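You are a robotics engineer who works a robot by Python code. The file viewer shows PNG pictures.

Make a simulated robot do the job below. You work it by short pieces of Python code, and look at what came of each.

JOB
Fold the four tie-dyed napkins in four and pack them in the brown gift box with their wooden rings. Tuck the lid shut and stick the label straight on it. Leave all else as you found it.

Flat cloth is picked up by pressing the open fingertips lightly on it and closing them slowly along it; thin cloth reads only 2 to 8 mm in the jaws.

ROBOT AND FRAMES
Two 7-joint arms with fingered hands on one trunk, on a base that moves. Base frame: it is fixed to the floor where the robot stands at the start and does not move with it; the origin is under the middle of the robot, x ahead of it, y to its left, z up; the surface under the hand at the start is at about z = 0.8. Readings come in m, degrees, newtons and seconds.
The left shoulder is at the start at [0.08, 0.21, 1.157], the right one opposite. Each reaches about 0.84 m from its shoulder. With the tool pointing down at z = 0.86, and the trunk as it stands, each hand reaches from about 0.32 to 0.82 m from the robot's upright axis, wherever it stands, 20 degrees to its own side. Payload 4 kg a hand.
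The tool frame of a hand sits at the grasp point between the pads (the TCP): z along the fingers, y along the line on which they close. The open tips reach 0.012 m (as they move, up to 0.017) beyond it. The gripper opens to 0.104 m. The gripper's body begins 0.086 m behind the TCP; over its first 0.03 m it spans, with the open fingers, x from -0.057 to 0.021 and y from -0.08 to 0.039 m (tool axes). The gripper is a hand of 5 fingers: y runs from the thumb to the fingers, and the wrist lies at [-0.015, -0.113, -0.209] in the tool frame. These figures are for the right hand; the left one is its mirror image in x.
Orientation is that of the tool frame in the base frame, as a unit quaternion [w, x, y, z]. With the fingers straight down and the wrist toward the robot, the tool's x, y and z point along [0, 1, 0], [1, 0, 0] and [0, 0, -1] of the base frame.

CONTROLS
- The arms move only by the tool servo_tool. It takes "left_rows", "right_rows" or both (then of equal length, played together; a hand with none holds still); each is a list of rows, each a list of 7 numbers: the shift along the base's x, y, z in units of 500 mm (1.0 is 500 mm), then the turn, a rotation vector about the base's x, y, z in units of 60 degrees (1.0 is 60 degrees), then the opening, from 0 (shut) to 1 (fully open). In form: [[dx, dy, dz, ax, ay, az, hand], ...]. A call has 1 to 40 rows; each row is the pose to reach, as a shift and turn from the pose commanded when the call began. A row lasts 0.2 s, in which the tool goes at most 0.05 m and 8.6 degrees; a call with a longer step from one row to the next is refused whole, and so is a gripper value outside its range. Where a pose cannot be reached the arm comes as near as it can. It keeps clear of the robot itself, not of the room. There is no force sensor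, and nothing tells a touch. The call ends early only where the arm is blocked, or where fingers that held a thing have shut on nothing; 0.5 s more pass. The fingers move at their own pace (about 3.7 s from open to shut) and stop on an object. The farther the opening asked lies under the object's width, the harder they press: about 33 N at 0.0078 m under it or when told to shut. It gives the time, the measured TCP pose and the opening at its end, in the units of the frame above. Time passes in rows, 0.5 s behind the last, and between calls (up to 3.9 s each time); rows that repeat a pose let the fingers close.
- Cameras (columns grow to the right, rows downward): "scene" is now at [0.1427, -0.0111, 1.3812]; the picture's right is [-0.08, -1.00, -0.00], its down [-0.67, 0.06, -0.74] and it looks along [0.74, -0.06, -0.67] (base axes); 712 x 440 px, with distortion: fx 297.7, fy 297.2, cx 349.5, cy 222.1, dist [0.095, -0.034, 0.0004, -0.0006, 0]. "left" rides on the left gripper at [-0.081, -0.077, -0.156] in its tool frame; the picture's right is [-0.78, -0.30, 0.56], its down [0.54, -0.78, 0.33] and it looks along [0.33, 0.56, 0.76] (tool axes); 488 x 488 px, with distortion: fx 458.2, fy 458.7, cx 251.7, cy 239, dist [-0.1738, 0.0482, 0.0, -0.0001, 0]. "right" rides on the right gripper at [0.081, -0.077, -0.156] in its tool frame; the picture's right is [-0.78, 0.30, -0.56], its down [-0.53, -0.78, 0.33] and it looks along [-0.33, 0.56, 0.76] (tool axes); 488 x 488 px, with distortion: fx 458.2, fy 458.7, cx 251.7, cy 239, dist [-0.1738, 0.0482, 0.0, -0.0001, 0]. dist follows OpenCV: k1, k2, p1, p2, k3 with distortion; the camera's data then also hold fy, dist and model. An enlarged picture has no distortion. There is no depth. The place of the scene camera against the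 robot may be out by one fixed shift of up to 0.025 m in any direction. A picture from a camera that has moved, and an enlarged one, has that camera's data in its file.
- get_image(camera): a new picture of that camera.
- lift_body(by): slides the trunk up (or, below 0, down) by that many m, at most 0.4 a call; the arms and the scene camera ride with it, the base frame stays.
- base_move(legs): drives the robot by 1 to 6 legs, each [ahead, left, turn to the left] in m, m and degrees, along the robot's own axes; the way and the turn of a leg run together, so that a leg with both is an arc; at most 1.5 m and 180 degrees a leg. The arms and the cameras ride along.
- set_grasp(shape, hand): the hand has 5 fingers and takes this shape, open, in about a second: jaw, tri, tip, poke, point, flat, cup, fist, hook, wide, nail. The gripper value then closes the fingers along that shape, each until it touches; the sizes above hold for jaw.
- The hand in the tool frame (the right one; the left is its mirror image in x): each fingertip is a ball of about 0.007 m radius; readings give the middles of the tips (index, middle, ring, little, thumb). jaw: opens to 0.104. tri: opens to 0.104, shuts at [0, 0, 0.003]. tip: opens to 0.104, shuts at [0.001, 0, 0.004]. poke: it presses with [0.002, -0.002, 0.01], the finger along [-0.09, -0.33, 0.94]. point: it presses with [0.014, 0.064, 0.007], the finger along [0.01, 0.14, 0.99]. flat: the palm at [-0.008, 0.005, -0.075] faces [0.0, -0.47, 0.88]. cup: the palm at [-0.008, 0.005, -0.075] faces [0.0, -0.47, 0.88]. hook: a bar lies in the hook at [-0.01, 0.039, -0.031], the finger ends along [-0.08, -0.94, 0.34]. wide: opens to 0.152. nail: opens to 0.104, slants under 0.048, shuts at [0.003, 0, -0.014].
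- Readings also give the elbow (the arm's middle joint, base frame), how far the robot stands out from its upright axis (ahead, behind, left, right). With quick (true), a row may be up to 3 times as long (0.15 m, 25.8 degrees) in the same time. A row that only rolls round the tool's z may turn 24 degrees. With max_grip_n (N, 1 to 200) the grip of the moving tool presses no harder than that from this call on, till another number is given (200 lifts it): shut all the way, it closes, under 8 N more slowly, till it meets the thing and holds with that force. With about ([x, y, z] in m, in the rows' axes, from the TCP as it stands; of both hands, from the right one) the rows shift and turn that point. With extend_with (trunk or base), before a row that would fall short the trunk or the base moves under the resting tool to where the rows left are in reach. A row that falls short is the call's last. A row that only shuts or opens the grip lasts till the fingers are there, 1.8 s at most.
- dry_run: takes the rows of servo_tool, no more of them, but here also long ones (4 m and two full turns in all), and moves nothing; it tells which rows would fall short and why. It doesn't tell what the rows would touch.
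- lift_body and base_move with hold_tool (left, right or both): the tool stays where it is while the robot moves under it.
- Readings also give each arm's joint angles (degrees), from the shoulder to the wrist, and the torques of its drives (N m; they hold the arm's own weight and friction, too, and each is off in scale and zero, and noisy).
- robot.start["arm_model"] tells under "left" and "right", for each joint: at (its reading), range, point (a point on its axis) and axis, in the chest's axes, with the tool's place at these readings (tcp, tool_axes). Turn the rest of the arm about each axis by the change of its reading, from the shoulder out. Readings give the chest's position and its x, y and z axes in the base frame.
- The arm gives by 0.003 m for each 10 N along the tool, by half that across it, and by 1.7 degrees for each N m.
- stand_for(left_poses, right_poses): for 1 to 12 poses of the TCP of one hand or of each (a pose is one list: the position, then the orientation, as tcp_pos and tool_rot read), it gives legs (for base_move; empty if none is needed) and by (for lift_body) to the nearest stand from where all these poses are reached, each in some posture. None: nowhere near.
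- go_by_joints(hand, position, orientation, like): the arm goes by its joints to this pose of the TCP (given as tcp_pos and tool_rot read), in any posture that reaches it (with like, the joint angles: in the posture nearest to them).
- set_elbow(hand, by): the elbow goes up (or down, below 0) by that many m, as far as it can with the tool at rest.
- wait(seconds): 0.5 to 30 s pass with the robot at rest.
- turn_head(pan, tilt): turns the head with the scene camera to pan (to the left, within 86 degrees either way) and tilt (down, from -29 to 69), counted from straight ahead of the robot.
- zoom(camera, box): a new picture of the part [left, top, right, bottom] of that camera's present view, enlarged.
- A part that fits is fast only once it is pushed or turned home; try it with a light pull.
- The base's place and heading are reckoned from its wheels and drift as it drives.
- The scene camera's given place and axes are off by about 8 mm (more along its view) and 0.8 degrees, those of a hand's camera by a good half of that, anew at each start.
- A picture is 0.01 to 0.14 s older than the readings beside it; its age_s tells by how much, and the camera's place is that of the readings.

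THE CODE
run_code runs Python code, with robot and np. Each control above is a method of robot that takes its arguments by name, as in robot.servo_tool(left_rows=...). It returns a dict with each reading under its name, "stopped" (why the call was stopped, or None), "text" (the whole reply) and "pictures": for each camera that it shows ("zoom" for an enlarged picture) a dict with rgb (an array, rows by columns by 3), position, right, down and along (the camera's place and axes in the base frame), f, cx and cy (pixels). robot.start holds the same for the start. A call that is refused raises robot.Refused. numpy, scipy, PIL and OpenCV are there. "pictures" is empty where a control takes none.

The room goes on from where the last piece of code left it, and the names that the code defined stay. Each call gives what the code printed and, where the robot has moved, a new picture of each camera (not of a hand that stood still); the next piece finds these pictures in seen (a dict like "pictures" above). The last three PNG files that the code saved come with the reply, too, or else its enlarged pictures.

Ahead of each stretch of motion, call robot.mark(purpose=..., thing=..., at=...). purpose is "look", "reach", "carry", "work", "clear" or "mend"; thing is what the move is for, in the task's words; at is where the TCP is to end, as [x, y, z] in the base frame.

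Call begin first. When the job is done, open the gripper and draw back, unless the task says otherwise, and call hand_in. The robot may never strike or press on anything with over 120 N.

Request:
begin()

```text
The code runs in /workdir/runs/start0.
time_s: 0.0
left_tcp_pos: [0.4972, 0.0902, 1.0089]
left_tool_rot: [-0.001, 0.707, 0.707, 0.0]
left_opening: 0.1037
left_shape: jaw
left_fingertips: [[-0.0064, 0.0584, 0.003], [0.0111, 0.0593, 0.0042], [0.0279, 0.0598, 0.0001], [0.043, 0.0576, -0.0189], [0.0, -0.059, 0.0018]]
left_joint angles: [-59.3, 64.8, 52.2, 106.9, -52.4, -97.8, -23.8]
left_joint torques: [0.54, 11.21, -3.26, 2.55, 0.46, 0.89, 0.04]
left_elbow: [0.203, -0.027, 1.018]
right_tcp_pos: [0.4225, -0.2705, 0.94]
right_tool_rot: [0.0, 0.708, 0.707, 0.0]
right_opening: 0.1037
right_shape: jaw
right_fingertips: [[0.006, 0.0581, 0.0032], [-0.0107, 0.0589, 0.0037], [-0.0277, 0.059, 0.0001], [-0.0431, 0.0575, -0.0188], [0.0006, -0.0594, 0.0026]]
right_joint angles: [72.6, 49.2, -66.2, 125.6, 42.9, -96.6, 26.3]
right_joint torques: [0.66, 8.16, 1.8, 2.18, -0.35, 0.83, -0.02]
right_elbow: [0.129, -0.427, 0.955]
trunk travel left (down, up): [-0.532, 0.308]
robot x, y, heading: [0.002, 0.0022, 0.0]
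stands out: [0.57, 0.27, 0.3, 0.5]
chest position: [0.0024, -0.0015, 1.1566]
chest axes: [[1.0, 0.0, -0.0021], [0.0, 1.0, 0.0013], [0.0021, -0.0013, 1.0]]
head pan, tilt: [-4.8, 41.8]
at 0 s; pictures: scene, right, left
```

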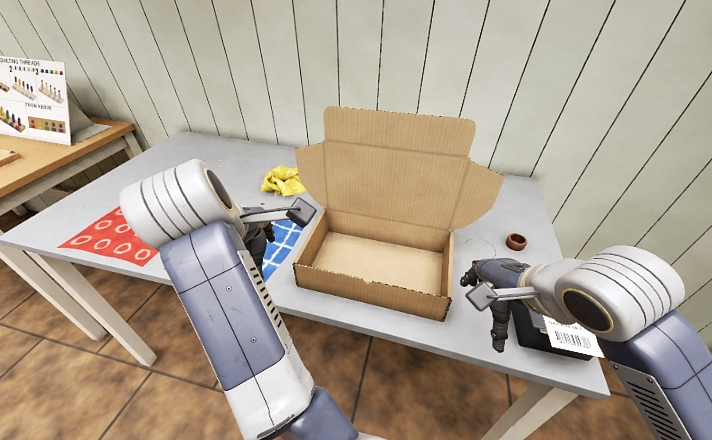

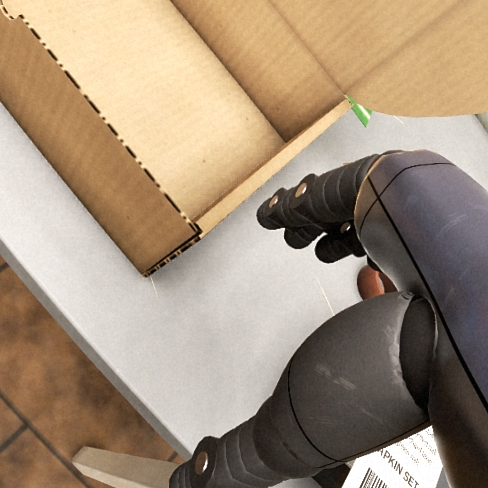

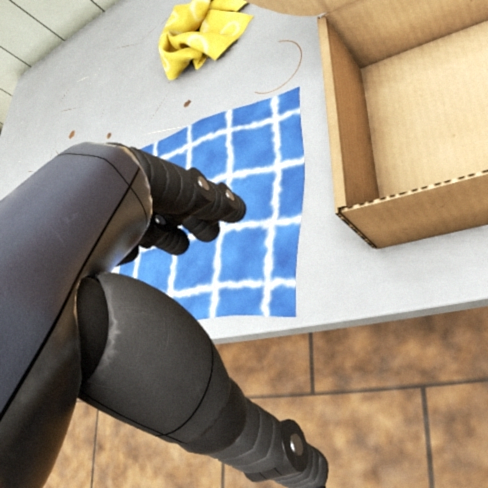

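```python
import json, os
from PIL import Image
print(robot.start.keys())
for k,v in robot.start.items():
    if k not in ('pictures','text'): print(k, v)
for k,v in robot.start['pictures'].items():
    print(k, {a:b for a,b in v.items() if a!='rgb'})
z=robot.zoom(camera='scene', box=[0,100,356,320])
Image.fromarray(z['pictures']['zoom']['rgb']).save('a.png')
z=robot.zoom(camera='scene', box=[270,90,530,340])
Image.fromarray(z['pictures']['zoom']['rgb']).save('b.png')
z=robot.zoom(camera='scene', box=[440,170,680,400])
Image.fromarray(z['pictures']['zoom']['rgb']).save('c.png')
print({a:b for a,b in z['pictures']['zoom'].items() if a!='rgb'}, z['pictures']['zoom']['rgb'].shape)
print(z['text'])
```

```text
dict_keys(['stopped', 'text', 'time_s', 'left_tcp_pos', 'left_tool_rot', 'left_opening', 'left_shape', 'left_fingertips', 'left_joint angles', 'left_joint torques', 'left_elbow', 'right_tcp_pos', 'right_tool_rot', 'right_opening', 'right_shape', 'right_fingertips', 'right_joint angles', 'right_joint torques', 'right_elbow', 'trunk travel left (down, up)', 'robot x, y, heading', 'stands out', 'chest position', 'chest axes', 'head pan, tilt', 'pictures', 'arm_model'])
stopped None
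time_s 0.0
left_tcp_pos [0.4972, 0.0902, 1.0089]
left_tool_rot [-0.001, 0.707, 0.707, 0.0]
left_opening 0.1037
left_shape jaw
left_fingertips [[-0.0064, 0.0584, 0.003], [0.0111, 0.0593, 0.0042], [0.0279, 0.0598, 0.0001], [0.043, 0.0576, -0.0189], [0.0, -0.059, 0.0018]]
left_joint angles [-59.3, 64.8, 52.2, 106.9, -52.4, -97.8, -23.8]
left_joint torques [0.54, 11.21, -3.26, 2.55, 0.46, 0.89, 0.04]
left_elbow [0.203, -0.027, 1.018]
right_tcp_pos [0.4225, -0.2705, 0.94]
right_tool_rot [0.0, 0.708, 0.707, 0.0]
right_opening 0.1037
right_shape jaw
right_fingertips [[0.006, 0.0581, 0.0032], [-0.0107, 0.0589, 0.0037], [-0.0277, 0.059, 0.0001], [-0.0431, 0.0575, -0.0188], [0.0006, -0.0594, 0.0026]]
right_joint angles [72.6, 49.2, -66.2, 125.6, 42.9, -96.6, 26.3]
right_joint torques [0.66, 8.16, 1.8, 2.18, -0.35, 0.83, -0.02]
right_elbow [0.129, -0.427, 0.955]
trunk travel left (down, up) [-0.532, 0.308]
robot x, y, heading [0.002, 0.0022, 0.0]
stands out [0.57, 0.27, 0.3, 0.5]
chest position [0.0024, -0.0015, 1.1566]
chest axes [[1.0, 0.0, -0.0021], [0.0, 1.0, 0.0013], [0.0021, -0.0013, 1.0]]
head pan, tilt [-4.8, 41.8]
arm_model {'left': {'at': [-59.27, 64.84, 52.23, 106.93, -52.4, -97.82, -23.78], 'range': [[-107.0, 107.0], [-66.0, 124.0], [-147.0, 147.0], [2.0, 147.0], [-164.0, 164.0], [-115.0, 115.0], [-172.0, 172.0]], 'point': [[0.0774, 0.2116, 0.07], [0.0776, 0.2115, 0.0], [0.1193, 0.1414, -0.0381], [0.2004, -0.0257, -0.1381], [0.2483, 0.0266, -0.0703], [0.3791, 0.1081, 0.0633], [0.4214, 0.108, 0.0075]], 'axis': [[-0.0021, 0.0013, 1.0], [-0.8595, -0.5111, -0.0011], [-0.4635, 0.7785, 0.4232], [-0.3562, -0.601, 0.7155], [-0.6412, -0.3998, -0.655], [0.3211, -0.915, 0.2441], [-0.6032, 0.0011, 0.7976]], 'slides': [False, False, False, False, False, False, False], 'tcp': [0.493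, 0.0928, -0.1457], 'tool_axes': [[0.0005, 1.0, -0.001], [1.0, -0.0005, 0.0017], [0.0017, -0.001, -1.0]]}, 'right': {'at': [72.58, 49.22, -66.2, 125.64, 42.86, -96.63, 26.27], 'range': [[-107.0, 107.0], [-66.0, 124.0], [-147.0, 147.0], [2.0, 147.0], [-164.0, 164.0], [-115.0, 115.0], [-172.0, 172.0]], 'point': [[0.0774, -0.2084, 0.0705], [0.0776, -0.2085, 0.0005], [0.0981, -0.2736, -0.0581], [0.127, -0.4259, -0.2012], [0.1736, -0.3722, -0.1337], [0.3042, -0.2824, -0.0052], [0.3466, -0.2826, -0.061]], 'axis': [[0.0021, -0.0013, -1.0], [-0.9541, -0.2994, -0.0016], [0.2281, -0.7233, -0.6518], [-0.2076, -0.6902, 0.6932], [0.6402, 0.44, 0.6297], [0.351, -0.8967, 0.2697], [0.6049, -0.0027, -0.7963]], 'slides': [False, False, False, False, False, False, False], 'tcp': [0.4185, -0.2681, -0.214], 'tool_axes': [[0.0015, 1.0, -0.0022], [1.0, -0.0015, 0.0039], [0.0039, -0.0023, -1.0]]}}
scene {'position': array([ 0.1427, -0.0111,  1.3812]), 'right': array([-0.0845, -0.9964, -0.0011]), 'down': array([-0.6658,  0.0573, -0.7439]), 'along': array([ 0.7413, -0.0621, -0.6683]), 'f': 297.7, 'cx': 349.5, 'cy': 222.1, 'fy': 297.2, 'dist': array([ 0.095 , -0.034 ,  0.0004, -0.0006,  0.    ]), 'model': 'radial', 'age_s': 0.075}
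right {'position': array([ 0.3458, -0.1883,  1.0962]), 'right': array([ 0.2959, -0.7762,  0.5568]), 'down': array([-0.7774, -0.5344, -0.3319]), 'along': array([ 0.5552, -0.3347, -0.7615]), 'f': 458.2, 'cx': 251.7, 'cy': 239.0, 'fy': 458.7, 'dist': array([-1.738e-01,  4.820e-02,  0.000e+00, -1.000e-04,  0.000e+00]), 'model': 'radial', 'age_s': 0.08}
left {'position': array([0.4196, 0.0078, 1.1637]), 'right': array([-0.2969, -0.7757, -0.5569]), 'down': array([-0.7779,  0.5347, -0.33  ]), 'along': array([ 0.5537,  0.3353, -0.7622]), 'f': 458.2, 'cx': 251.7, 'cy': 239.0, 'fy': 458.7, 'dist': array([-1.738e-01,  4.820e-02,  0.000e+00, -1.000e-04,  0.000e+00]), 'model': 'radial', 'age_s': 0.074}
{'position': array([ 0.1427, -0.0111,  1.3812]), 'right': array([-0.0845, -0.9964, -0.0011]), 'down': array([-0.6658,  0.0573, -0.7439]), 'along': array([ 0.7413, -0.0621, -0.6683]), 'f': 588.4, 'cx': 27.9, 'cy': 102.1, 'age_s': 0.075} (443, 712, 3)
1.98 times; it has an f, cx and cy of its own
at 0 s; pictures: a.png, b.png, c.png
```

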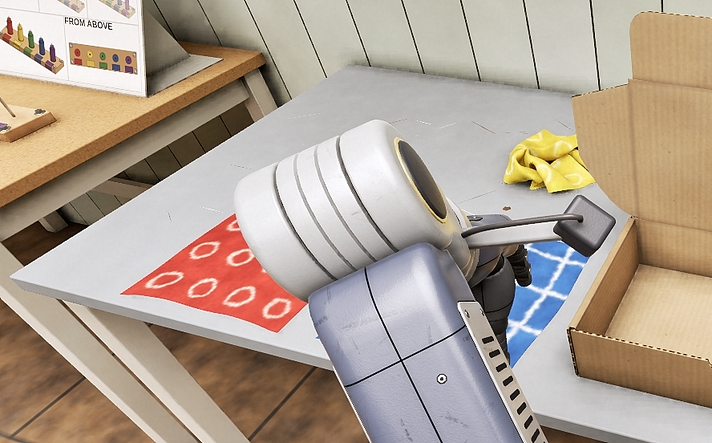

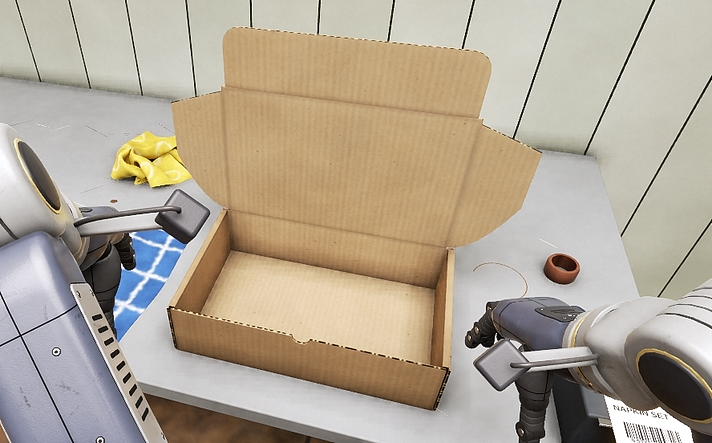

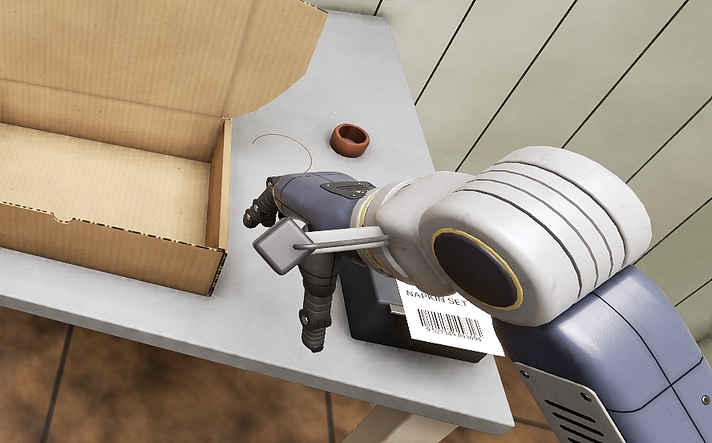

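```python
import cv2
from scipy.spatial.transform import Rotation as R
def ray(p,u,v):
    f=p['f']; fy=p.get('fy',f)
    if 'dist' in p and p['dist'] is not None:
        K=np.array([[f,0,p['cx']],[0,fy,p['cy']],[0,0,1.]])
        xy=cv2.undistortPointsIter(np.array([[[u,v]]],float),K,np.array(p['dist'],float),None,None,(cv2.TERM_CRITERIA_COUNT|cv2.TERM_CRITERIA_EPS,50,1e-9))[0,0]
    else:
        xy=np.array([(u-p['cx'])/f,(v-p['cy'])/fy])
    d=np.array(p['right'])*xy[0]+np.array(p['down'])*xy[1]+np.array(p['along'])
    return np.array(p['position']), d/np.linalg.norm(d)
def onz(p,u,v,z):
    o,d=ray(p,u,v); return o+d*(z-o[2])/d[2]
def proj(p,X):
    X=np.atleast_2d(np.array(X,float))-p['position']
    x=X@p['right'];y=X@p['down'];z=X@p['along']
    x=x/z;y=y/z
    if 'dist' in p and p['dist'] is not None:
        k1,k2,p1,p2,k3=p['dist'];r2=x*x+y*y
        s=1+k1*r2+k2*r2*r2+k3*r2**3
        x,y=x*s+2*p1*x*y+p2*(r2+2*x*x), y*s+p1*(r2+2*y*y)+2*p2*x*y
    return np.stack([x*p['f']+p['cx'],y*p.get('fy',p['f'])+p['cy']],1)
def tri(obs):
    A=np.zeros((3,3));b=np.zeros(3);rs=[]
    for p,u,v in obs:
        o,d=ray(p,u,v);M=np.eye(3)-np.outer(d,d);A+=M;b+=M@o;rs.append((M,o))
    X=np.linalg.solve(A,b)
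    return X,[round(float(np.linalg.norm(M@(X-o))),4) for M,o in rs]
def save(p,name,s=1):
    im=Image.fromarray(p['rgb'] if isinstance(p,dict) else p)
    if s!=1: im=im.resize((int(im.width*s),int(im.height*s)),Image.LANCZOS)
    im.save(name)
def zoom(cam,box,name=None):
    p=robot.zoom(camera=cam,box=list(box))['pictures']['zoom']
    if name: save(p,name)
    return p
np.set_printoptions(precision=4,suppress=True,linewidth=160)
S0=robot.start['pictures']
za=zoom('right',[244,0,488,244],'a.png')
zb=zoom('right',[300,240,488,488],'b.png')
zc=zoom('left',[100,0,340,240],'c.png')
print(tri([(S0['scene'],293,265),(S0['left'],337,212)]))
print(tri([(S0['scene'],297,287),(S0['left'],375,248)]))
print(tri([(S0['scene'],444,321),(S0['right'],144,277)]))
print(tri([(S0['scene'],451,299),(S0['right'],200,236)]))
print(tri([(S0['scene'],453,230),(S0['right'],349,97)]))
print(tri([(S0['scene'],326,207),(S0['left'],323,15)]))
```

```text
(array([0.7065, 0.0972, 0.7191]), [0.0063, 0.0063])
(array([0.6622, 0.087 , 0.6761]), [0.0078, 0.0078])
(array([ 0.5216, -0.2749,  0.6974]), [0.0059, 0.0059])
(array([ 0.5271, -0.2757,  0.7938]), [0.0105, 0.0105])
(array([ 0.5856, -0.2746,  0.9452]), [0.0068, 0.0068])
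(array([ 0.5324, -0.0025,  1.0727]), [0.0049, 0.0049])
at 0 s; pictures: a.png, b.png, c.png
```

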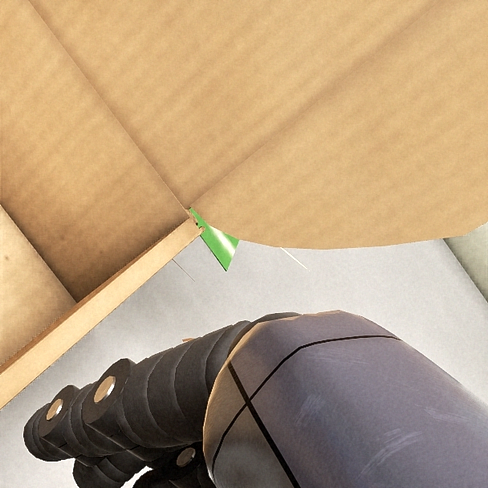

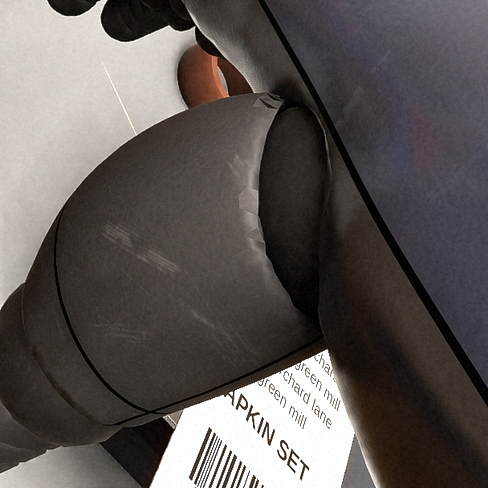

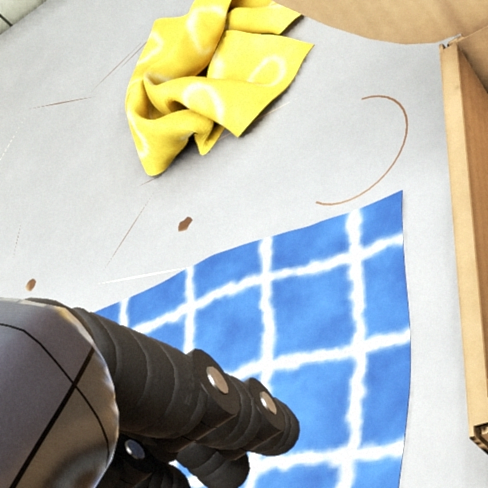

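```python
s=S0['scene']
for n,(u,v) in dict(tFL=(0,240),tFR=(609,397),tBR=(540,178),tBL=(183,131),boxFL=(297,287),boxFR=(444,321),red1=(58,247),red2=(142,266),ring=(516,243),yellow=(283,182),blueTR=(304,226),blueFR=(266,280),disp=(552,345)).items():
    print(n,onz(s,u,v,0.8))
l=S0['left'];r=S0['right']
for n,(u,v) in dict(boxFL=(375,248),blueFR=(296,317),blueBR=(300,86),edge1=(215,342),edge2=(487,306),yel=(205,45)).items():
    print('L',n,onz(l,u,v,0.8))
for n,(u,v) in dict(boxFR=(144,277),green=(366,126),edge1=(0,250),edge2=(180,450)).items():
    print('R',n,onz(r,u,v,0.8))
def topview(p,z=0.8,xr=(0.3,1.2),yr=(-0.7,1.1),res=0.0015):
    xs=np.arange(xr[1],xr[0],-res); ys=np.arange(yr[1],yr[0],-res)
    X,Y=np.meshgrid(xs,ys,indexing='ij')
    P=np.stack([X.ravel(),Y.ravel(),np.full(X.size,z)],1)
    uv=proj(p,P)
    dep=(P-p['position'])@p['along']
    xn=((P-p['position'])@p['right']/dep)**2+((P-p['position'])@p['down']/dep)**2
    uv[(dep<0.01)|(xn>2.2)]=-10
    uv=uv.reshape(X.shape+(2,)).astype(np.float32)
    return cv2.remap(p['rgb'],uv[...,0],uv[...,1],cv2.INTER_CUBIC)
def grid(img,xr,yr,res,step=0.1):
    img=np.ascontiguousarray(img).copy(); ov=img.copy()
    for x in np.arange(np.ceil(xr[0]/step-1e-9)*step,xr[1]+1e-9,step):
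        v=int(round((xr[1]-x)/res)); cv2.line(ov,(0,v),(img.shape[1],v),(0,0,0),1)
    for y in np.arange(np.ceil(yr[0]/step-1e-9)*step,yr[1]+1e-9,step):
        u=int(round((yr[1]-y)/res)); cv2.line(ov,(u,0),(u,img.shape[0]),(0,0,0),1)
    img=cv2.addWeighted(ov,0.3,img,0.7,0)
    for x in np.arange(np.ceil(xr[0]/step-1e-9)*step,xr[1]+1e-9,step):
        v=int(round((xr[1]-x)/res)); cv2.putText(img,'%.2f'%x,(2,v-2),0,0.4,(255,0,255),1)
    for y in np.arange(np.ceil(yr[0]/step-1e-9)*step,yr[1]+1e-9,step):
        u=int(round((yr[1]-y)/res)); cv2.putText(img,'%.2f'%y,(u+2,12),0,0.4,(255,0,255),1)
    return img
def tv(p,name,z=0.8,xr=(0.3,1.2),yr=(-0.7,1.1),res=0.0015,step=0.1):
    save(grid(topview(p,z,xr,yr,res),xr,yr,res,step),name)
tv(s,'a.png')
```

```text
tFL [0.7962 0.8394 0.8   ]
tFR [ 0.3051 -0.4678  0.8   ]
tBR [ 0.9544 -0.7231  0.8   ]
tBL [1.4246 0.5886 0.8   ]
boxFL [0.5715 0.0763 0.8   ]
boxFR [ 0.4597 -0.2369  0.8   ]
red1 [0.7567 0.6808 0.8   ]
red2 [0.6714 0.451  0.8   ]
ring [ 0.6672 -0.4972  0.8   ]
yellow [1.0113 0.1437 0.8   ]
blueTR [0.7819 0.0665 0.8   ]
blueFR [0.5986 0.1503 0.8   ]
disp [ 0.3975 -0.4268  0.8   ]
L boxFL [0.6003 0.0609 0.8   ]
L blueFR [0.5828 0.1542 0.8   ]
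L blueBR [0.8228 0.0434 0.8   ]
L edge1 [0.6039 0.2463 0.8   ]
L edge2 [0.5089 0.0072 0.8   ]
L yel [1.0215 0.1269 0.8   ]
R boxFR [ 0.4807 -0.251   0.8   ]
R green [ 0.8025 -0.4083  0.8   ]
R edge1 [ 0.4444 -0.1607  0.8   ]
R edge2 [ 0.385  -0.3243  0.8   ]
at 0 s; pictures: a.png
```

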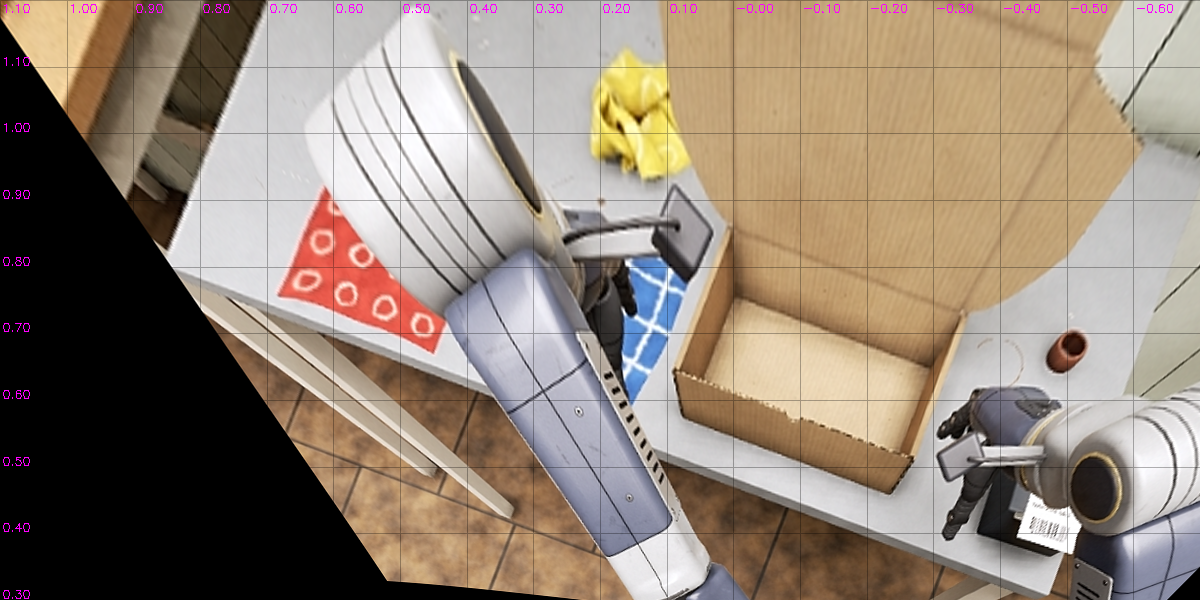

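```python
AM=robot.start['arm_model']
def fk_chest(hand,q):
    m=AM[hand]; Rm=np.eye(3); t=np.zeros(3); pts=[]
    for i in range(7):
        p=np.array(m['point'][i]); a=np.array(m['axis'][i]); a=a/np.linalg.norm(a)
        pts.append(Rm@p+t)
        Ri=R.from_rotvec(a*np.radians(q[i]-m['at'][i])).as_matrix()
        t=Rm@(p-Ri@p)+t; Rm=Rm@Ri
    return Rm@np.array(m['tcp'])+t, Rm@np.array(m['tool_axes']).T, np.array(pts)
for h in ('left','right'):
    print(h,fk_chest(h,AM[h]['at']))
    print(fk_chest(h,[0,0,0,0,0,0,0]))
from scipy.optimize import least_squares
def ik(hand,pos,Rt,q0,w=0.002,qpref=None):
    lo=np.array(AM[hand]['range'])[:,0]+2; hi=np.array(AM[hand]['range'])[:,1]-2
    q0=np.clip(q0,lo+0.01,hi-0.01); qp=q0 if qpref is None else np.array(qpref)
    def f(q):
        p,Rm,_=fk_chest(hand,q)
        return np.r_[(p-pos)*10,R.from_matrix(Rm@Rt.T).as_rotvec(),w*np.radians(q-qp)]
    s=least_squares(f,q0,bounds=(lo,hi))
    return s.x,np.linalg.norm(s.fun[:3])/10,np.degrees(np.linalg.norm(s.fun[3:6]))
RD=np.array([[0,1,0],[1,0,0],[0,0,-1.]]).T
rng=np.random.default_rng(0)
for pos in ([0.42,0.30,-0.3],[0.5,0.12,-0.45]):
    print(pos)
    for i in range(10):
        lo=np.array(AM['left']['range'])
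        q,e,ea=ik('left',np.array(pos),RD,rng.uniform(lo[:,0],lo[:,1]))
        if e<0.002: print(np.round(q),round(e,4),round(ea,1),fk_chest('left',q)[2][3])
```

```text
left (array([ 0.493 ,  0.0928, -0.1457]), array([[ 0.0005,  1.    ,  0.0017],
       [ 1.    , -0.0005, -0.001 ],
       [-0.001 ,  0.0017, -1.    ]]), array([[ 0.0774,  0.2116,  0.07  ],
       [ 0.0776,  0.2115,  0.    ],
       [ 0.1193,  0.1414, -0.0381],
       [ 0.2004, -0.0257, -0.1381],
       [ 0.2483,  0.0266, -0.0703],
       [ 0.3791,  0.1081,  0.0633],
       [ 0.4214,  0.108 ,  0.0075]]))
(array([ 0.0442,  0.1953, -0.8355]), array([[-0.0002,  0.7999, -0.6002],
       [ 1.    , -0.0007, -0.0012],
       [-0.0014, -0.6002, -0.7999]]), array([[ 0.0774,  0.2116,  0.07  ],
       [ 0.0776,  0.2115, -0.    ],
       [ 0.0778,  0.2114, -0.09  ],
       [ 0.0582,  0.2111, -0.3001],
       [ 0.0785,  0.211 , -0.3961],
       [ 0.0789,  0.2107, -0.6   ],
       [ 0.0791,  0.2105, -0.67  ]]))
right (array([ 0.4185, -0.2681, -0.214 ]), array([[ 0.0015,  1.    ,  0.0039],
       [ 1.    , -0.0015, -0.0023],
       [-0.0022,  0.0039, -1.    ]]), array([[ 0.0774, -0.2084,  0.0705],
       [ 0.0776, -0.2085,  0.0005],
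       [ 0.0981, -0.2736, -0.0581],
       [ 0.127 , -0.4259, -0.2012],
       [ 0.1736, -0.3722, -0.1337],
       [ 0.3042, -0.2824, -0.0052],
       [ 0.3466, -0.2826, -0.061 ]]))
(array([ 0.0441, -0.1945, -0.8349]), array([[-0.    ,  0.7999, -0.6001],
       [ 1.    , -0.0007, -0.001 ],
       [-0.0011, -0.6001, -0.7999]]), array([[ 0.0774, -0.2084,  0.0705],
       [ 0.0776, -0.2084,  0.0005],
       [ 0.0778, -0.2086, -0.0895],
       [ 0.0582, -0.2088, -0.2995],
       [ 0.0785, -0.2089, -0.3954],
       [ 0.0789, -0.2092, -0.5995],
       [ 0.079 , -0.2092, -0.6696]]))
[0.42, 0.3, -0.3]
[  81.   92. -114.  120.   45.  -43.   60.] 0.0 0.0 [0.1056 0.5104 0.0184]
[-41.  64.  99. 120. 153.  88. 102.] 0.0 0.0 [ 0.2697  0.019  -0.1283]
[  53.   12.  -31.  120. -162.   94.  167.] 0.0 0.0 [ 0.097   0.2529 -0.2972]
[-39.  72. 103. 120. -31. -84. -85.] 0.0 0.0 [ 0.2874  0.0149 -0.0881]
[  90.   34.  -81.  120. -147.   83. -170.] 0.0 0.0 [ 0.0594  0.3776 -0.25  ]
[  77.  100. -120.  120. -138.   37. -110.] 0.0 0.0 [0.1265 0.5019 0.0611]
[  77.  100. -120.  120. -138.   38. -110.] 0.0 0.0 [0.1255 0.5024 0.0593]
[ -4.  12.  31. 120.  11. -96. -24.] 0.0 0.0 [ 0.1216  0.1981 -0.2971]
[0.5, 0.12, -0.45]
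[ 20.  10. -39.  89.  -7. -62.  22.] 0.0 0.0 [ 0.1091  0.2359 -0.298 ]
[  43.   52. -108.   89.   15.  -59.   72.] 0.0 0.0 [ 0.2412  0.3906 -0.1777]
[105. -39. -83.  89. 156.  51. 154.] 0.0 0.0 [ 0.1084  0.0214 -0.2309]
[ -60.   13.   53.   89.  162.   60. -170.] 0.0007 2.6 [ 0.0906  0.157  -0.2954]
[ -60.   13.   53.   89.  162.   60. -170.] 0.0007 2.6 [ 0.0906  0.157  -0.2954]
[105. -39. -83.  89. 156.  51. 154.] 0.0 0.0 [ 0.1084  0.0213 -0.2308]
[-45.  10.  35.  89. -12. -61.  10.] 0.0 0.0 [ 0.0946  0.1786 -0.2984]
[ -60.   13.   53.   89.  162.   60. -170.] 0.0007 2.6 [ 0.0906  0.157  -0.2954]
at 0 s; pictures: none, as the robot has not moved
```

```python
def quat(Rm):
    q=R.from_matrix(Rm).as_quat(); return [float(q[3]),float(q[0]),float(q[1]),float(q[2])]
def rotm(q): return R.from_quat([q[1],q[2],q[3],q[0]]).as_matrix()
ST=dict(robot.start)
def upd(r,show=True):
    global ST
    for k,v in r.items():
        if k not in('pictures',): ST[k]=v
    if show:
        print('t',r.get('time_s'),'stopped',r.get('stopped'))
        for h in('left','right'):
            print(' ',h,ST[h+'_tcp_pos'],ST[h+'_tool_rot'],'open',ST[h+'_opening'],'q',ST[h+'_joint angles'],'elb',ST[h+'_elbow'])
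        print('  base',ST['robot x, y, heading'],'chest',ST['chest position'],'out',ST['stands out'])
    return r
robot.mark(purpose='look',thing='napkins, rings and box on the table',at=[0.36,0.34,1.2])
r=upd(robot.lift_body(by=0.2))
r=upd(robot.go_by_joints(hand='left',position=[0.38,0.36,1.10],orientation=quat(RD),like=[35,20,-30,120,0,-85,20]))
print(r['text'])
p=robot.get_image(camera='scene')['pictures']['scene']; S1=p
tv(p,'a.png')
```

```text
t 3.0 stopped None
  left [0.4975, 0.0894, 1.2085] [-0.002, 0.707, 0.707, -0.001] open 0.1037 q [-59.3, 64.8, 52.2, 106.9, -52.5, -97.9, -23.7] elb [0.202, -0.027, 1.218]
  right [0.4233, -0.271, 1.1391] [-0.001, 0.708, 0.707, 0.0] open 0.1037 q [72.6, 49.2, -66.2, 125.5, 42.9, -96.6, 26.2] elb [0.129, -0.427, 1.154]
  base [0.002, 0.0022, 0.0] chest [0.003, -0.0019, 1.3563] out [0.57, 0.27, 0.3, 0.5]
t 8.3 stopped None
  left [0.3802, 0.3604, 1.1005] [-0.001, 0.707, 0.707, 0.003] open 0.1037 q [74.0, 21.6, -36.6, 123.0, 34.1, -103.8, -16.4] elb [0.095, 0.305, 1.072]
  right [0.4229, -0.2697, 1.14] [-0.001, 0.708, 0.707, -0.001] open 0.1037 q [72.6, 49.2, -66.2, 125.4, 43.0, -96.6, 26.2] elb [0.129, -0.427, 1.155]
  base [0.002, 0.0022, 0.0] chest [0.0022, -0.0001, 1.3565] out [0.5, 0.27, 0.42, 0.5]
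time_s: 8.3
left_tcp_pos: [0.3802, 0.3604, 1.1005]
left_tool_rot: [-0.001, 0.707, 0.707, 0.003]
left_opening: 0.1037
left_shape: jaw
left_fingertips: [[-0.0064, 0.0584, 0.003], [0.0111, 0.0593, 0.0042], [0.0279, 0.0598, 0.0001], [0.043, 0.0576, -0.0189], [0.0, -0.059, 0.0018]]
left_joint angles: [74.0, 21.6, -36.6, 123.0, 34.1, -103.8, -16.4]
left_joint torques: [0.79, 5.42, 0.79, 6.0, 0.29, 0.83, 0.01]
left_elbow: [0.095, 0.305, 1.072]
right_tcp_pos: [0.4229, -0.2697, 1.14]
right_tool_rot: [-0.001, 0.708, 0.707, -0.001]
right_opening: 0.1037
right_shape: jaw
right_fingertips: [[0.006, 0.0581, 0.0032], [-0.0107, 0.0589, 0.0037], [-0.0277, 0.059, 0.0001], [-0.0431, 0.0575, -0.0188], [0.0006, -0.0594, 0.0026]]
right_joint angles: [72.6, 49.2, -66.2, 125.4, 43.0, -96.6, 26.2]
right_joint torques: [0.52, 8.2, 1.8, 2.21, -0.33, 0.81, 0.02]
right_elbow: [0.129, -0.427, 1.155]
trunk travel left (down, up): [-0.732, 0.108]
robot x, y, heading: [0.002, 0.0022, 0.0]
stands out: [0.5, 0.27, 0.42, 0.5]
chest position: [0.0022, -0.0001, 1.3565]
chest axes: [[1.0, 0.0, -0.0016], [0.0, 1.0, 0.0001], [0.0016, -0.0001, 1.0]]
head pan, tilt: [-4.8, 41.8]
at 8 s; pictures: scene, right, left, a.png
```

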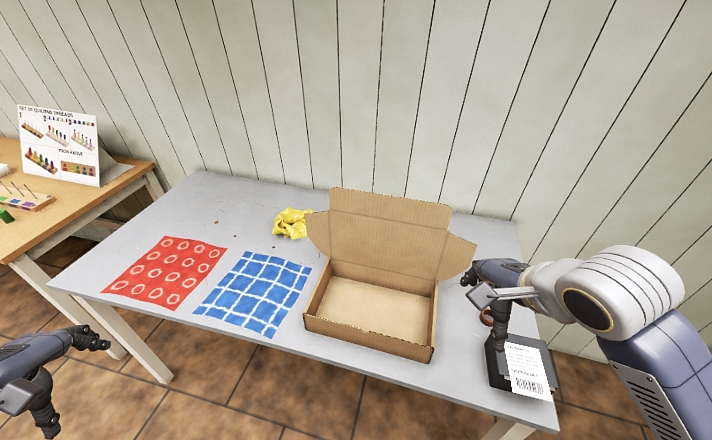

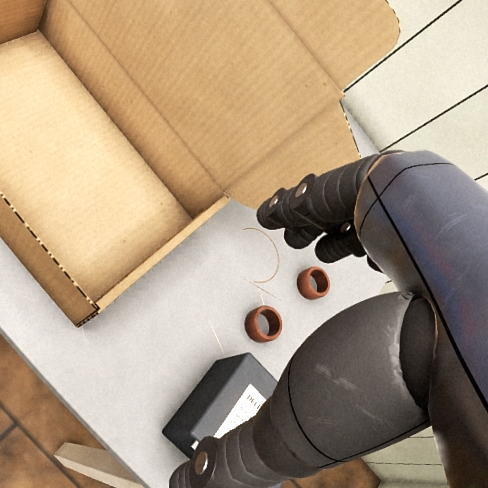

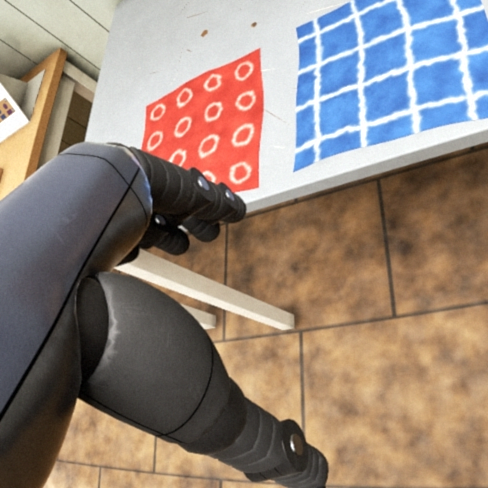

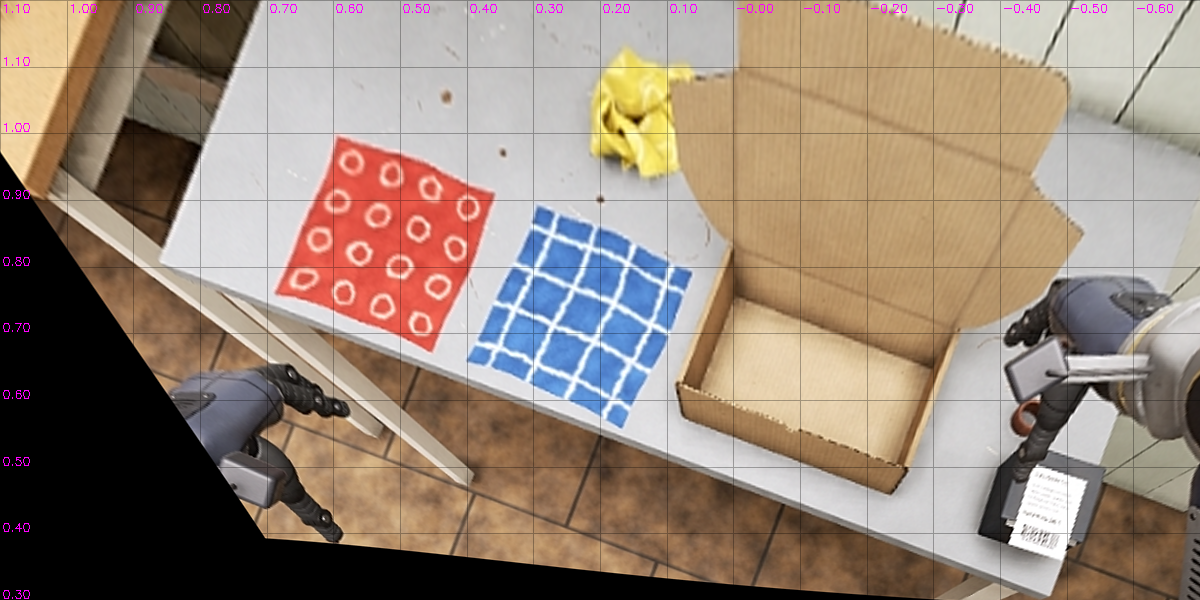

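```python
P1={k:v for k,v in seen.items()}
z1=zoom('scene',[440,290,600,420],'a.png')
z2=zoom('scene',[290,175,490,370],'b.png')
z3=zoom('right',[150,200,400,480],'c.png')
print(onz(P1['right'],263,324,0.81),onz(P1['right'],312,283,0.81))
```

```text
[ 0.5966 -0.4598  0.81  ] [ 0.6965 -0.5174  0.81  ]
at 8 s; pictures: a.png, b.png, c.png
```

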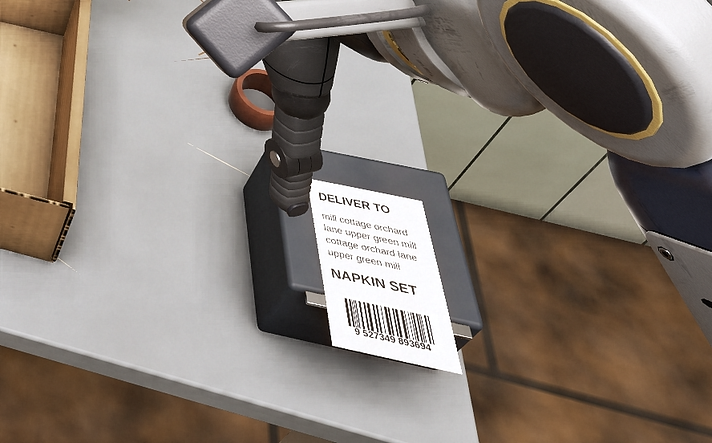

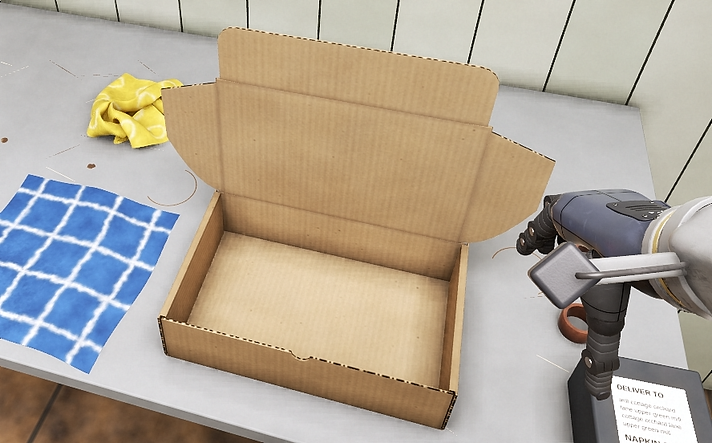

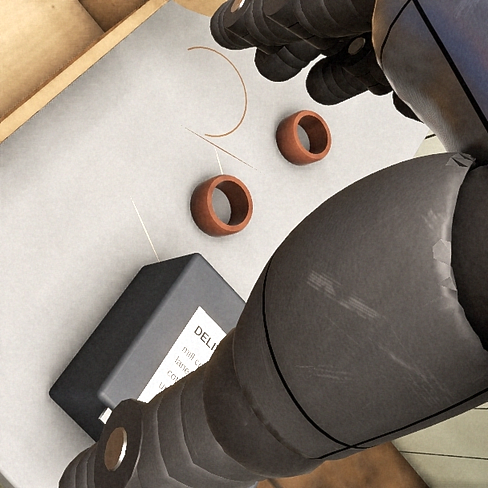

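```python
A=np.radians(-20.5)
RT=R.from_euler('z',A).as_matrix()   # table frame -> base frame
def T2B(p): return RT@np.array(p,float)
def B2T(p): return np.array(p,float)@RT
def leg_to(Xt,Yt,head=-20.5):
    x,y,h=ST['robot x, y, heading']
    d=T2B([Xt,Yt,0])[:2]-np.array([x,y]); th=np.radians(head-h)
    a=np.radians(h)+th/2
    k=1 if abs(th)<1e-6 else np.sin(th/2)/(th/2)
    return [float((np.cos(a)*d[0]+np.sin(a)*d[1])/k),float((-np.sin(a)*d[0]+np.cos(a)*d[1])/k),float(np.degrees(th))]
def camT(p):
    q=dict(p)
    for k in('position','right','down','along'): q[k]=B2T(p[k])
    return q
def img(cam): return camT(robot.get_image(camera=cam)['pictures'][cam])
def zm(cam,box,name=None): return camT(zoom(cam,box,name))
def mark(purpose,thing,atT): robot.mark(purpose=purpose,thing=thing,at=[float(v) for v in T2B(atT)])
mark('reach','blue napkin',[0.6,0.47,0.9])
lg=leg_to(0.08,0.48); print(lg)
r=upd(robot.base_move(legs=[lg]))
r=upd(robot.turn_head(pan=0,tilt=50),False)
print(B2T(ST['robot x, y, heading'][:2]+[0]))
S2=img('scene')
tv(S2,'a.png',xr=(0.35,1.25),yr=(-0.4,1.15))
```

```text
[0.16342988959405186, 0.4580224498264981, -20.5]
t 11.8 stopped None
  left [0.7229, 0.6211, 1.0999] [0.0, 0.823, 0.568, -0.001] open 0.1037 q [73.9, 21.6, -36.5, 122.8, 34.4, -103.8, -16.3] elb [0.436, 0.671, 1.072]
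  right [0.5388, 0.0174, 1.1401] [-0.001, 0.824, 0.567, 0.0] open 0.1037 q [72.6, 49.2, -66.2, 125.4, 43.0, -96.6, 26.2] elb [0.208, -0.026, 1.155]
  base [0.2407, 0.4182, -20.6] chest [0.2416, 0.419, 1.3565] out [0.5, 0.27, 0.42, 0.5]
[0.079 0.476 0.   ]
at 13 s; pictures: scene, right, left, a.png
```

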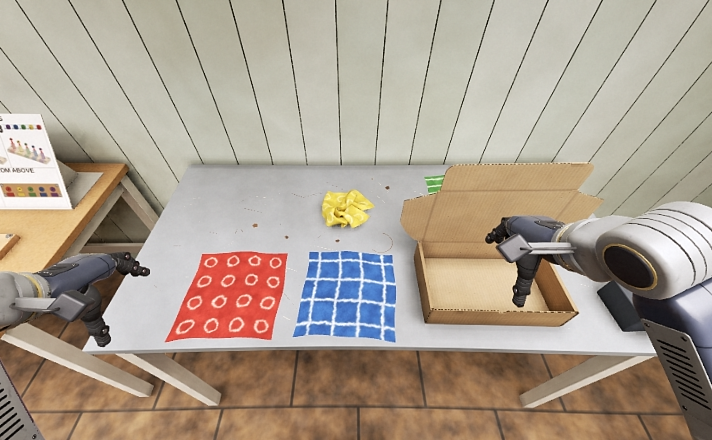

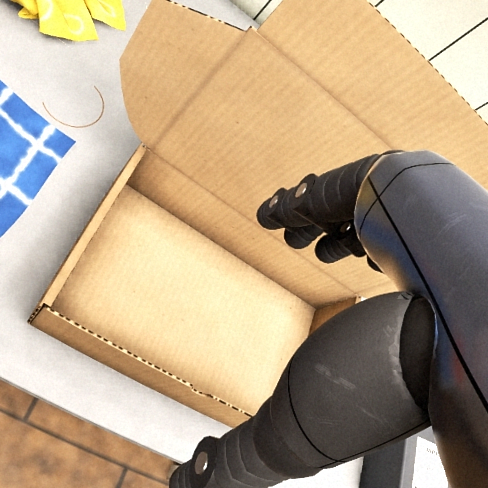

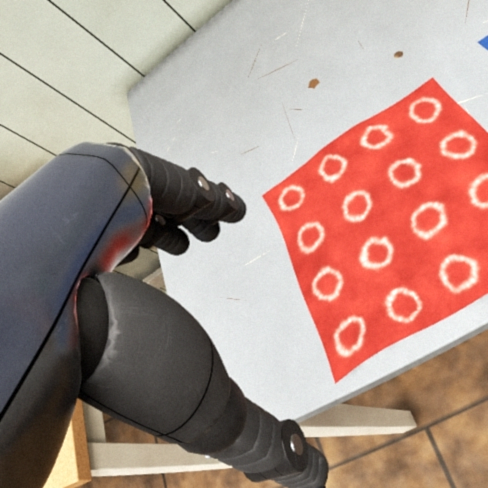

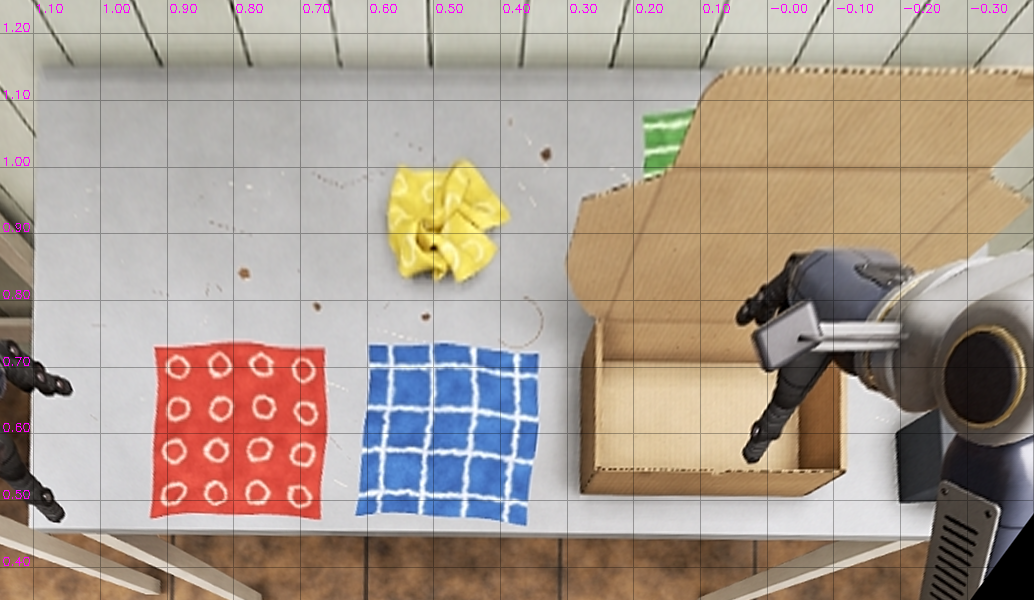

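```python
L2=img('left');R2=img('right')
xr=(0.42,1.08);yr=(0.25,1.0)
a=grid(topview(S2,0.8,xr,yr,0.0012),xr,yr,0.0012)
b=grid(topview(L2,0.8,xr,yr,0.0012),xr,yr,0.0012)
c=grid(topview(R2,0.8,xr,yr,0.0012),xr,yr,0.0012)
save(np.hstack([a,b]),'a.png'); save(c,'b.png')
z=zm('scene',[280,175,420,350],'c.png')
print('scene red',[onz(S2,*q,0.8)[:2] for q in[(165.5,341.5),(272,339),(288,254),(202,254)]])
print('left red',[onz(L2,*q,0.8)[:2] for q in[(335,383),(433,78),(263,195)]])
print('right blue BR',onz(R2,76,141,0.8),'scene',onz(S2,392,255,0.8))
```

```text
scene red [array([0.4737, 0.9226]), array([0.4722, 0.6668]), array([0.7245, 0.6608]), array([0.7282, 0.9175])]
left red [array([0.4994, 0.9205]), array([0.7572, 0.6528]), array([0.7631, 0.9115])]
right blue BR [0.7548 0.3354 0.8   ] scene [0.7184 0.3422 0.8   ]
at 13 s; pictures: a.png, b.png, c.png
```

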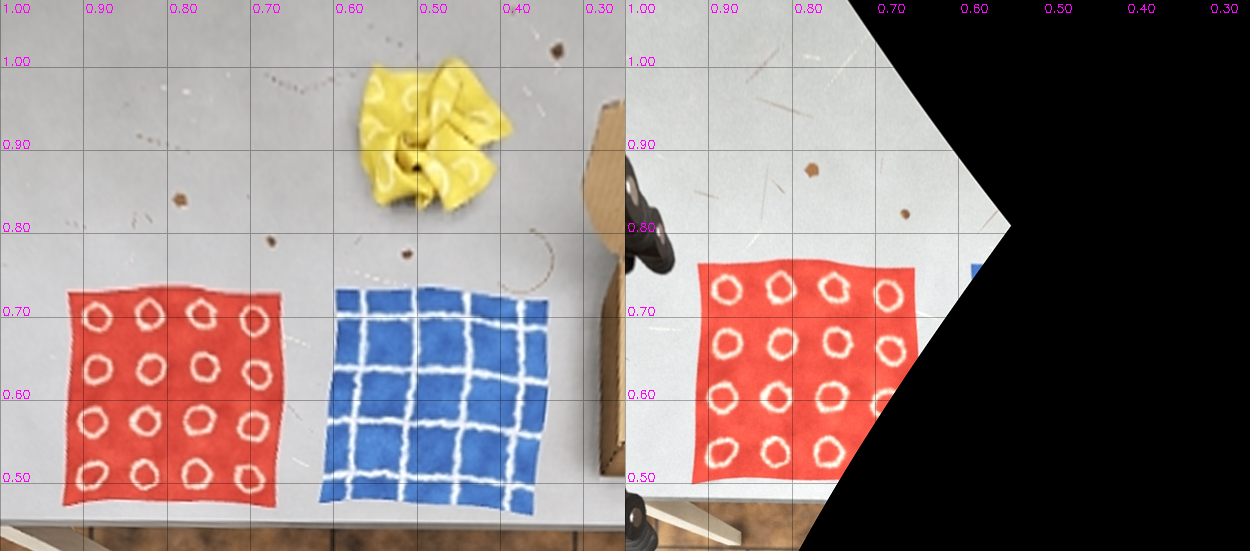

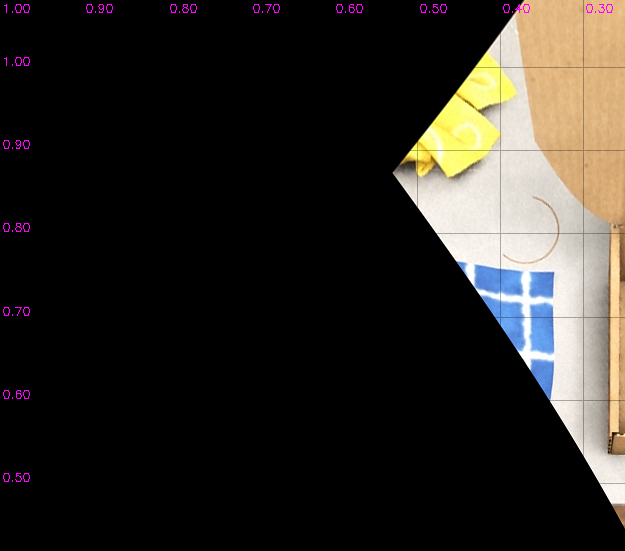

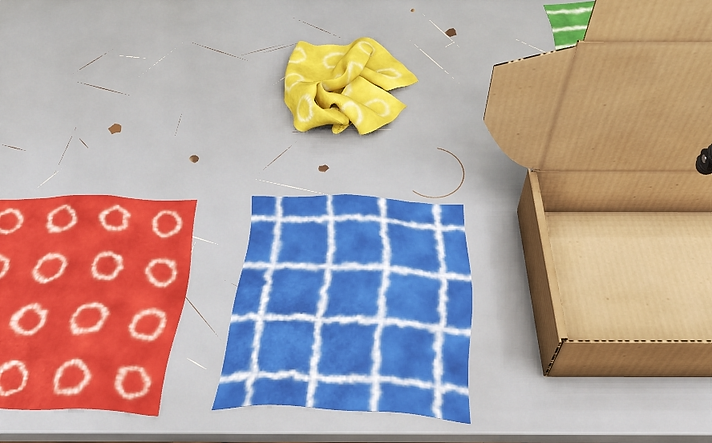

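```python
from scipy.spatial.transform import Slerp
def ori(yaw=0,pitch=0,tilt=0):
    return (R.from_euler('z',yaw,degrees=True)*R.from_euler('y',pitch,degrees=True)*R.from_euler('x',tilt,degrees=True)).as_matrix()@RD
def meas(h): return B2T(ST[h+'_tcp_pos']), RT.T@rotm(ST[h+'_tool_rot'])
CMD={}
def sync(hs=('left','right'),op=False):
    for h in hs:
        p,Rm=meas(h); o=CMD[h][2] if (h in CMD and not op) else min(0.104,ST[h+'_opening'])
        CMD[h]=[p,Rm,o]
sync()
def build(segs,v=0.04,w=7.5):
    """segs: list of dict(left=(p,R,o), right=(p,R,o), n=?, v=?); None keeps a value"""
    hs=[h for h in('left','right') if any(h in s for s in segs)]
    cur={h:list(CMD[h]) for h in hs}; out={h:[] for h in hs}
    for s in segs:
        tg={}; n=s.get('n',1)
        for h in hs:
            t=list(s.get(h,(None,None,None)))
            t=[cur[h][i] if t[i] is None else t[i] for i in range(3)]; t[0]=np.array(t[0],float); tg[h]=t
            d=np.linalg.norm(t[0]-cur[h][0]); a=np.degrees(R.from_matrix(t[1]@cur[h][1].T).magnitude())
            n=max(n,int(np.ceil(d/s.get('v',v)-1e-6)),int(np.ceil(a/s.get('w',w)-1e-6)))
        for h in hs:
            rv=R.from_matrix(tg[h][1]@cur[h][1].T).as_rotvec()
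            for i in range(1,n+1):
                f=i/n
                out[h].append([cur[h][0]+(tg[h][0]-cur[h][0])*f, R.from_rotvec(rv*f).as_matrix()@cur[h][1], cur[h][2]+(tg[h][2]-cur[h][2])*f])
            cur[h]=tg[h]
    return out
OMAX={'left':0.104,'right':0.104}
def torows(h,ps):
    p0,R0,_=CMD[h]
    return [[float(x) for x in np.r_[T2B(p-p0)/0.5, T2B(R.from_matrix(Rm@R0.T).as_rotvec())/np.radians(60), np.clip(o/OMAX[h],0,1)]] for p,Rm,o in ps]
def dry(segs,**k):
    out=build(segs,**k); n=len(next(iter(out.values())))
    idx=np.unique(np.linspace(0,n-1,min(n,40)).round().astype(int))
    r=robot.dry_run(**{h+'_rows':torows(h,[ps[i] for i in idx]) for h,ps in out.items()}); print(n,'rows:',r['text']); return r
def status(hs=('left','right')):
    for h in hs:
        p,Rm=meas(h); e=np.degrees(R.from_matrix(Rm@CMD[h][1].T).as_rotvec())
        print(' ',h,'T',p,'err',(p-CMD[h][0]).round(4),'rot err',e.round(1),'open',ST[h+'_opening'],'q',ST[h+'_joint angles'],'elb',B2T(ST[h+'_elbow']).round(3))
PIC={}
def go(segs,v=0.04,w=7.5,show=True,**kw):
    out=build(segs,v,w); n=len(next(iter(out.values())))
    for i in range(0,n,40):
        r=robot.servo_tool(**{h+'_rows':torows(h,ps[i:i+40]) for h,ps in out.items()},**kw); upd(r,False)
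        for c,p in r['pictures'].items(): PIC[c]=camT(p)
        if r['stopped']:
            print('STOPPED',r['stopped']); print(r['text'][:600]); status(tuple(out)); sync(tuple(out)); return r
        for h,ps in out.items(): CMD[h]=list(ps[min(i+39,n-1)])
    if show: print('t',r['time_s'],n,'rows'); status(tuple(out))
    return r
def tips(h):
    p,Rm=meas(h); return np.array(ST[h+'_fingertips'])@Rm.T+p
oR=ori(10,0,4); oL=ori(-10,0,-4)
segs=[dict(left=([0.58,0.62,0.97],oL,0.07),right=([0.58,0.33,0.99],oR,0.07)),
      dict(left=([0.625,0.573,0.86],oL,0.05),right=([0.625,0.363,0.86],oR,0.05),v=0.03)]
dry(segs)
```

```text
12 rows: every row is in reach
left fingertips at the last pose, as now bent (base frame): [[0.833, 0.283, 0.857], [0.842, 0.297, 0.855], [0.852, 0.311, 0.858], [0.858, 0.327, 0.876], [0.735, 0.348, 0.858]]
right fingertips at the last pose, as now bent (base frame): [[0.77, 0.117, 0.858], [0.768, 0.1, 0.856], [0.765, 0.083, 0.859], [0.76, 0.068, 0.877], [0.654, 0.133, 0.859]]
at 13 s; pictures: scene
```

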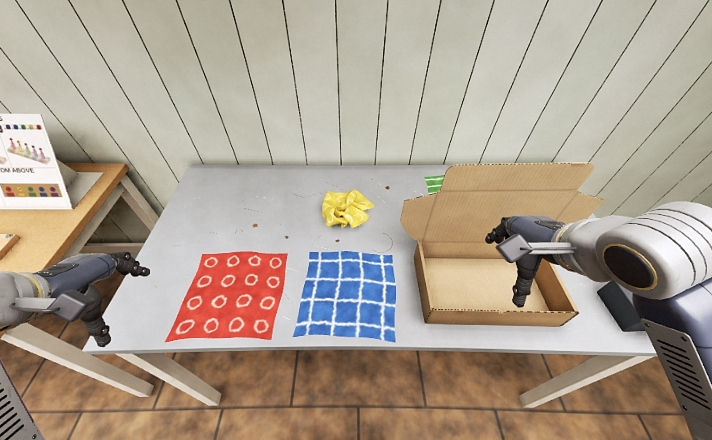

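```python
tips2={h:tips(h) for h in('left','right')}
Sz2=[zm('scene',[470,200,590,320]),zm('scene',[60,240,180,360])]
mark('reach','blue napkin',[0.625,0.363,0.86])
r=go(segs)
print(ST['left_fingertips'],ST['right_fingertips'])
S3=img('scene');L3=img('left');R3=img('right');tips3={h:tips(h) for h in('left','right')}
Sz3=zm('scene',[270,220,440,350],'a.png')
print(tips3)
```

```text
t 16.5 12 rows
  left T [0.6247 0.5731 0.8599] err [-0.0003  0.0001 -0.0001] rot err [-0.  -0.1 -0.1] open 0.0488 q [28.3, 22.5, -55.5, 71.7, 11.6, -48.3, 17.9] elb [0.243 0.75  1.075]
  right T [0.6245 0.3627 0.8602] err [-0.0005 -0.0003  0.0002] rot err [-0.1 -0.2 -0.1] open 0.0502 q [39.5, 32.9, -79.7, 71.9, 18.5, -44.9, 30.0] elb [0.266 0.148 1.103]
[[-0.006, 0.0319, 0.0035], [0.0111, 0.0321, 0.0035], [0.0271, 0.0324, 0.0005], [0.044, 0.0349, -0.0114], [0.0006, -0.032, 0.0029]] [[0.0054, 0.0322, 0.0039], [-0.011, 0.0331, 0.0042], [-0.0267, 0.0326, 0.0005], [-0.0428, 0.035, -0.0125], [-0.0005, -0.0336, 0.0022]]
{'left': array([[0.655 , 0.5613, 0.8569],
       [0.6582, 0.5781, 0.8557],
       [0.6613, 0.5939, 0.8576],
       [0.6669, 0.6109, 0.8682],
       [0.5932, 0.5791, 0.8569]]), 'right': array([[0.6553, 0.3738, 0.8568],
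       [0.659 , 0.3578, 0.8554],
       [0.6612, 0.3421, 0.858 ],
       [0.6664, 0.3258, 0.8699],
       [0.5915, 0.3566, 0.8578]])}
at 17 s; pictures: scene, right, left, a.png
```

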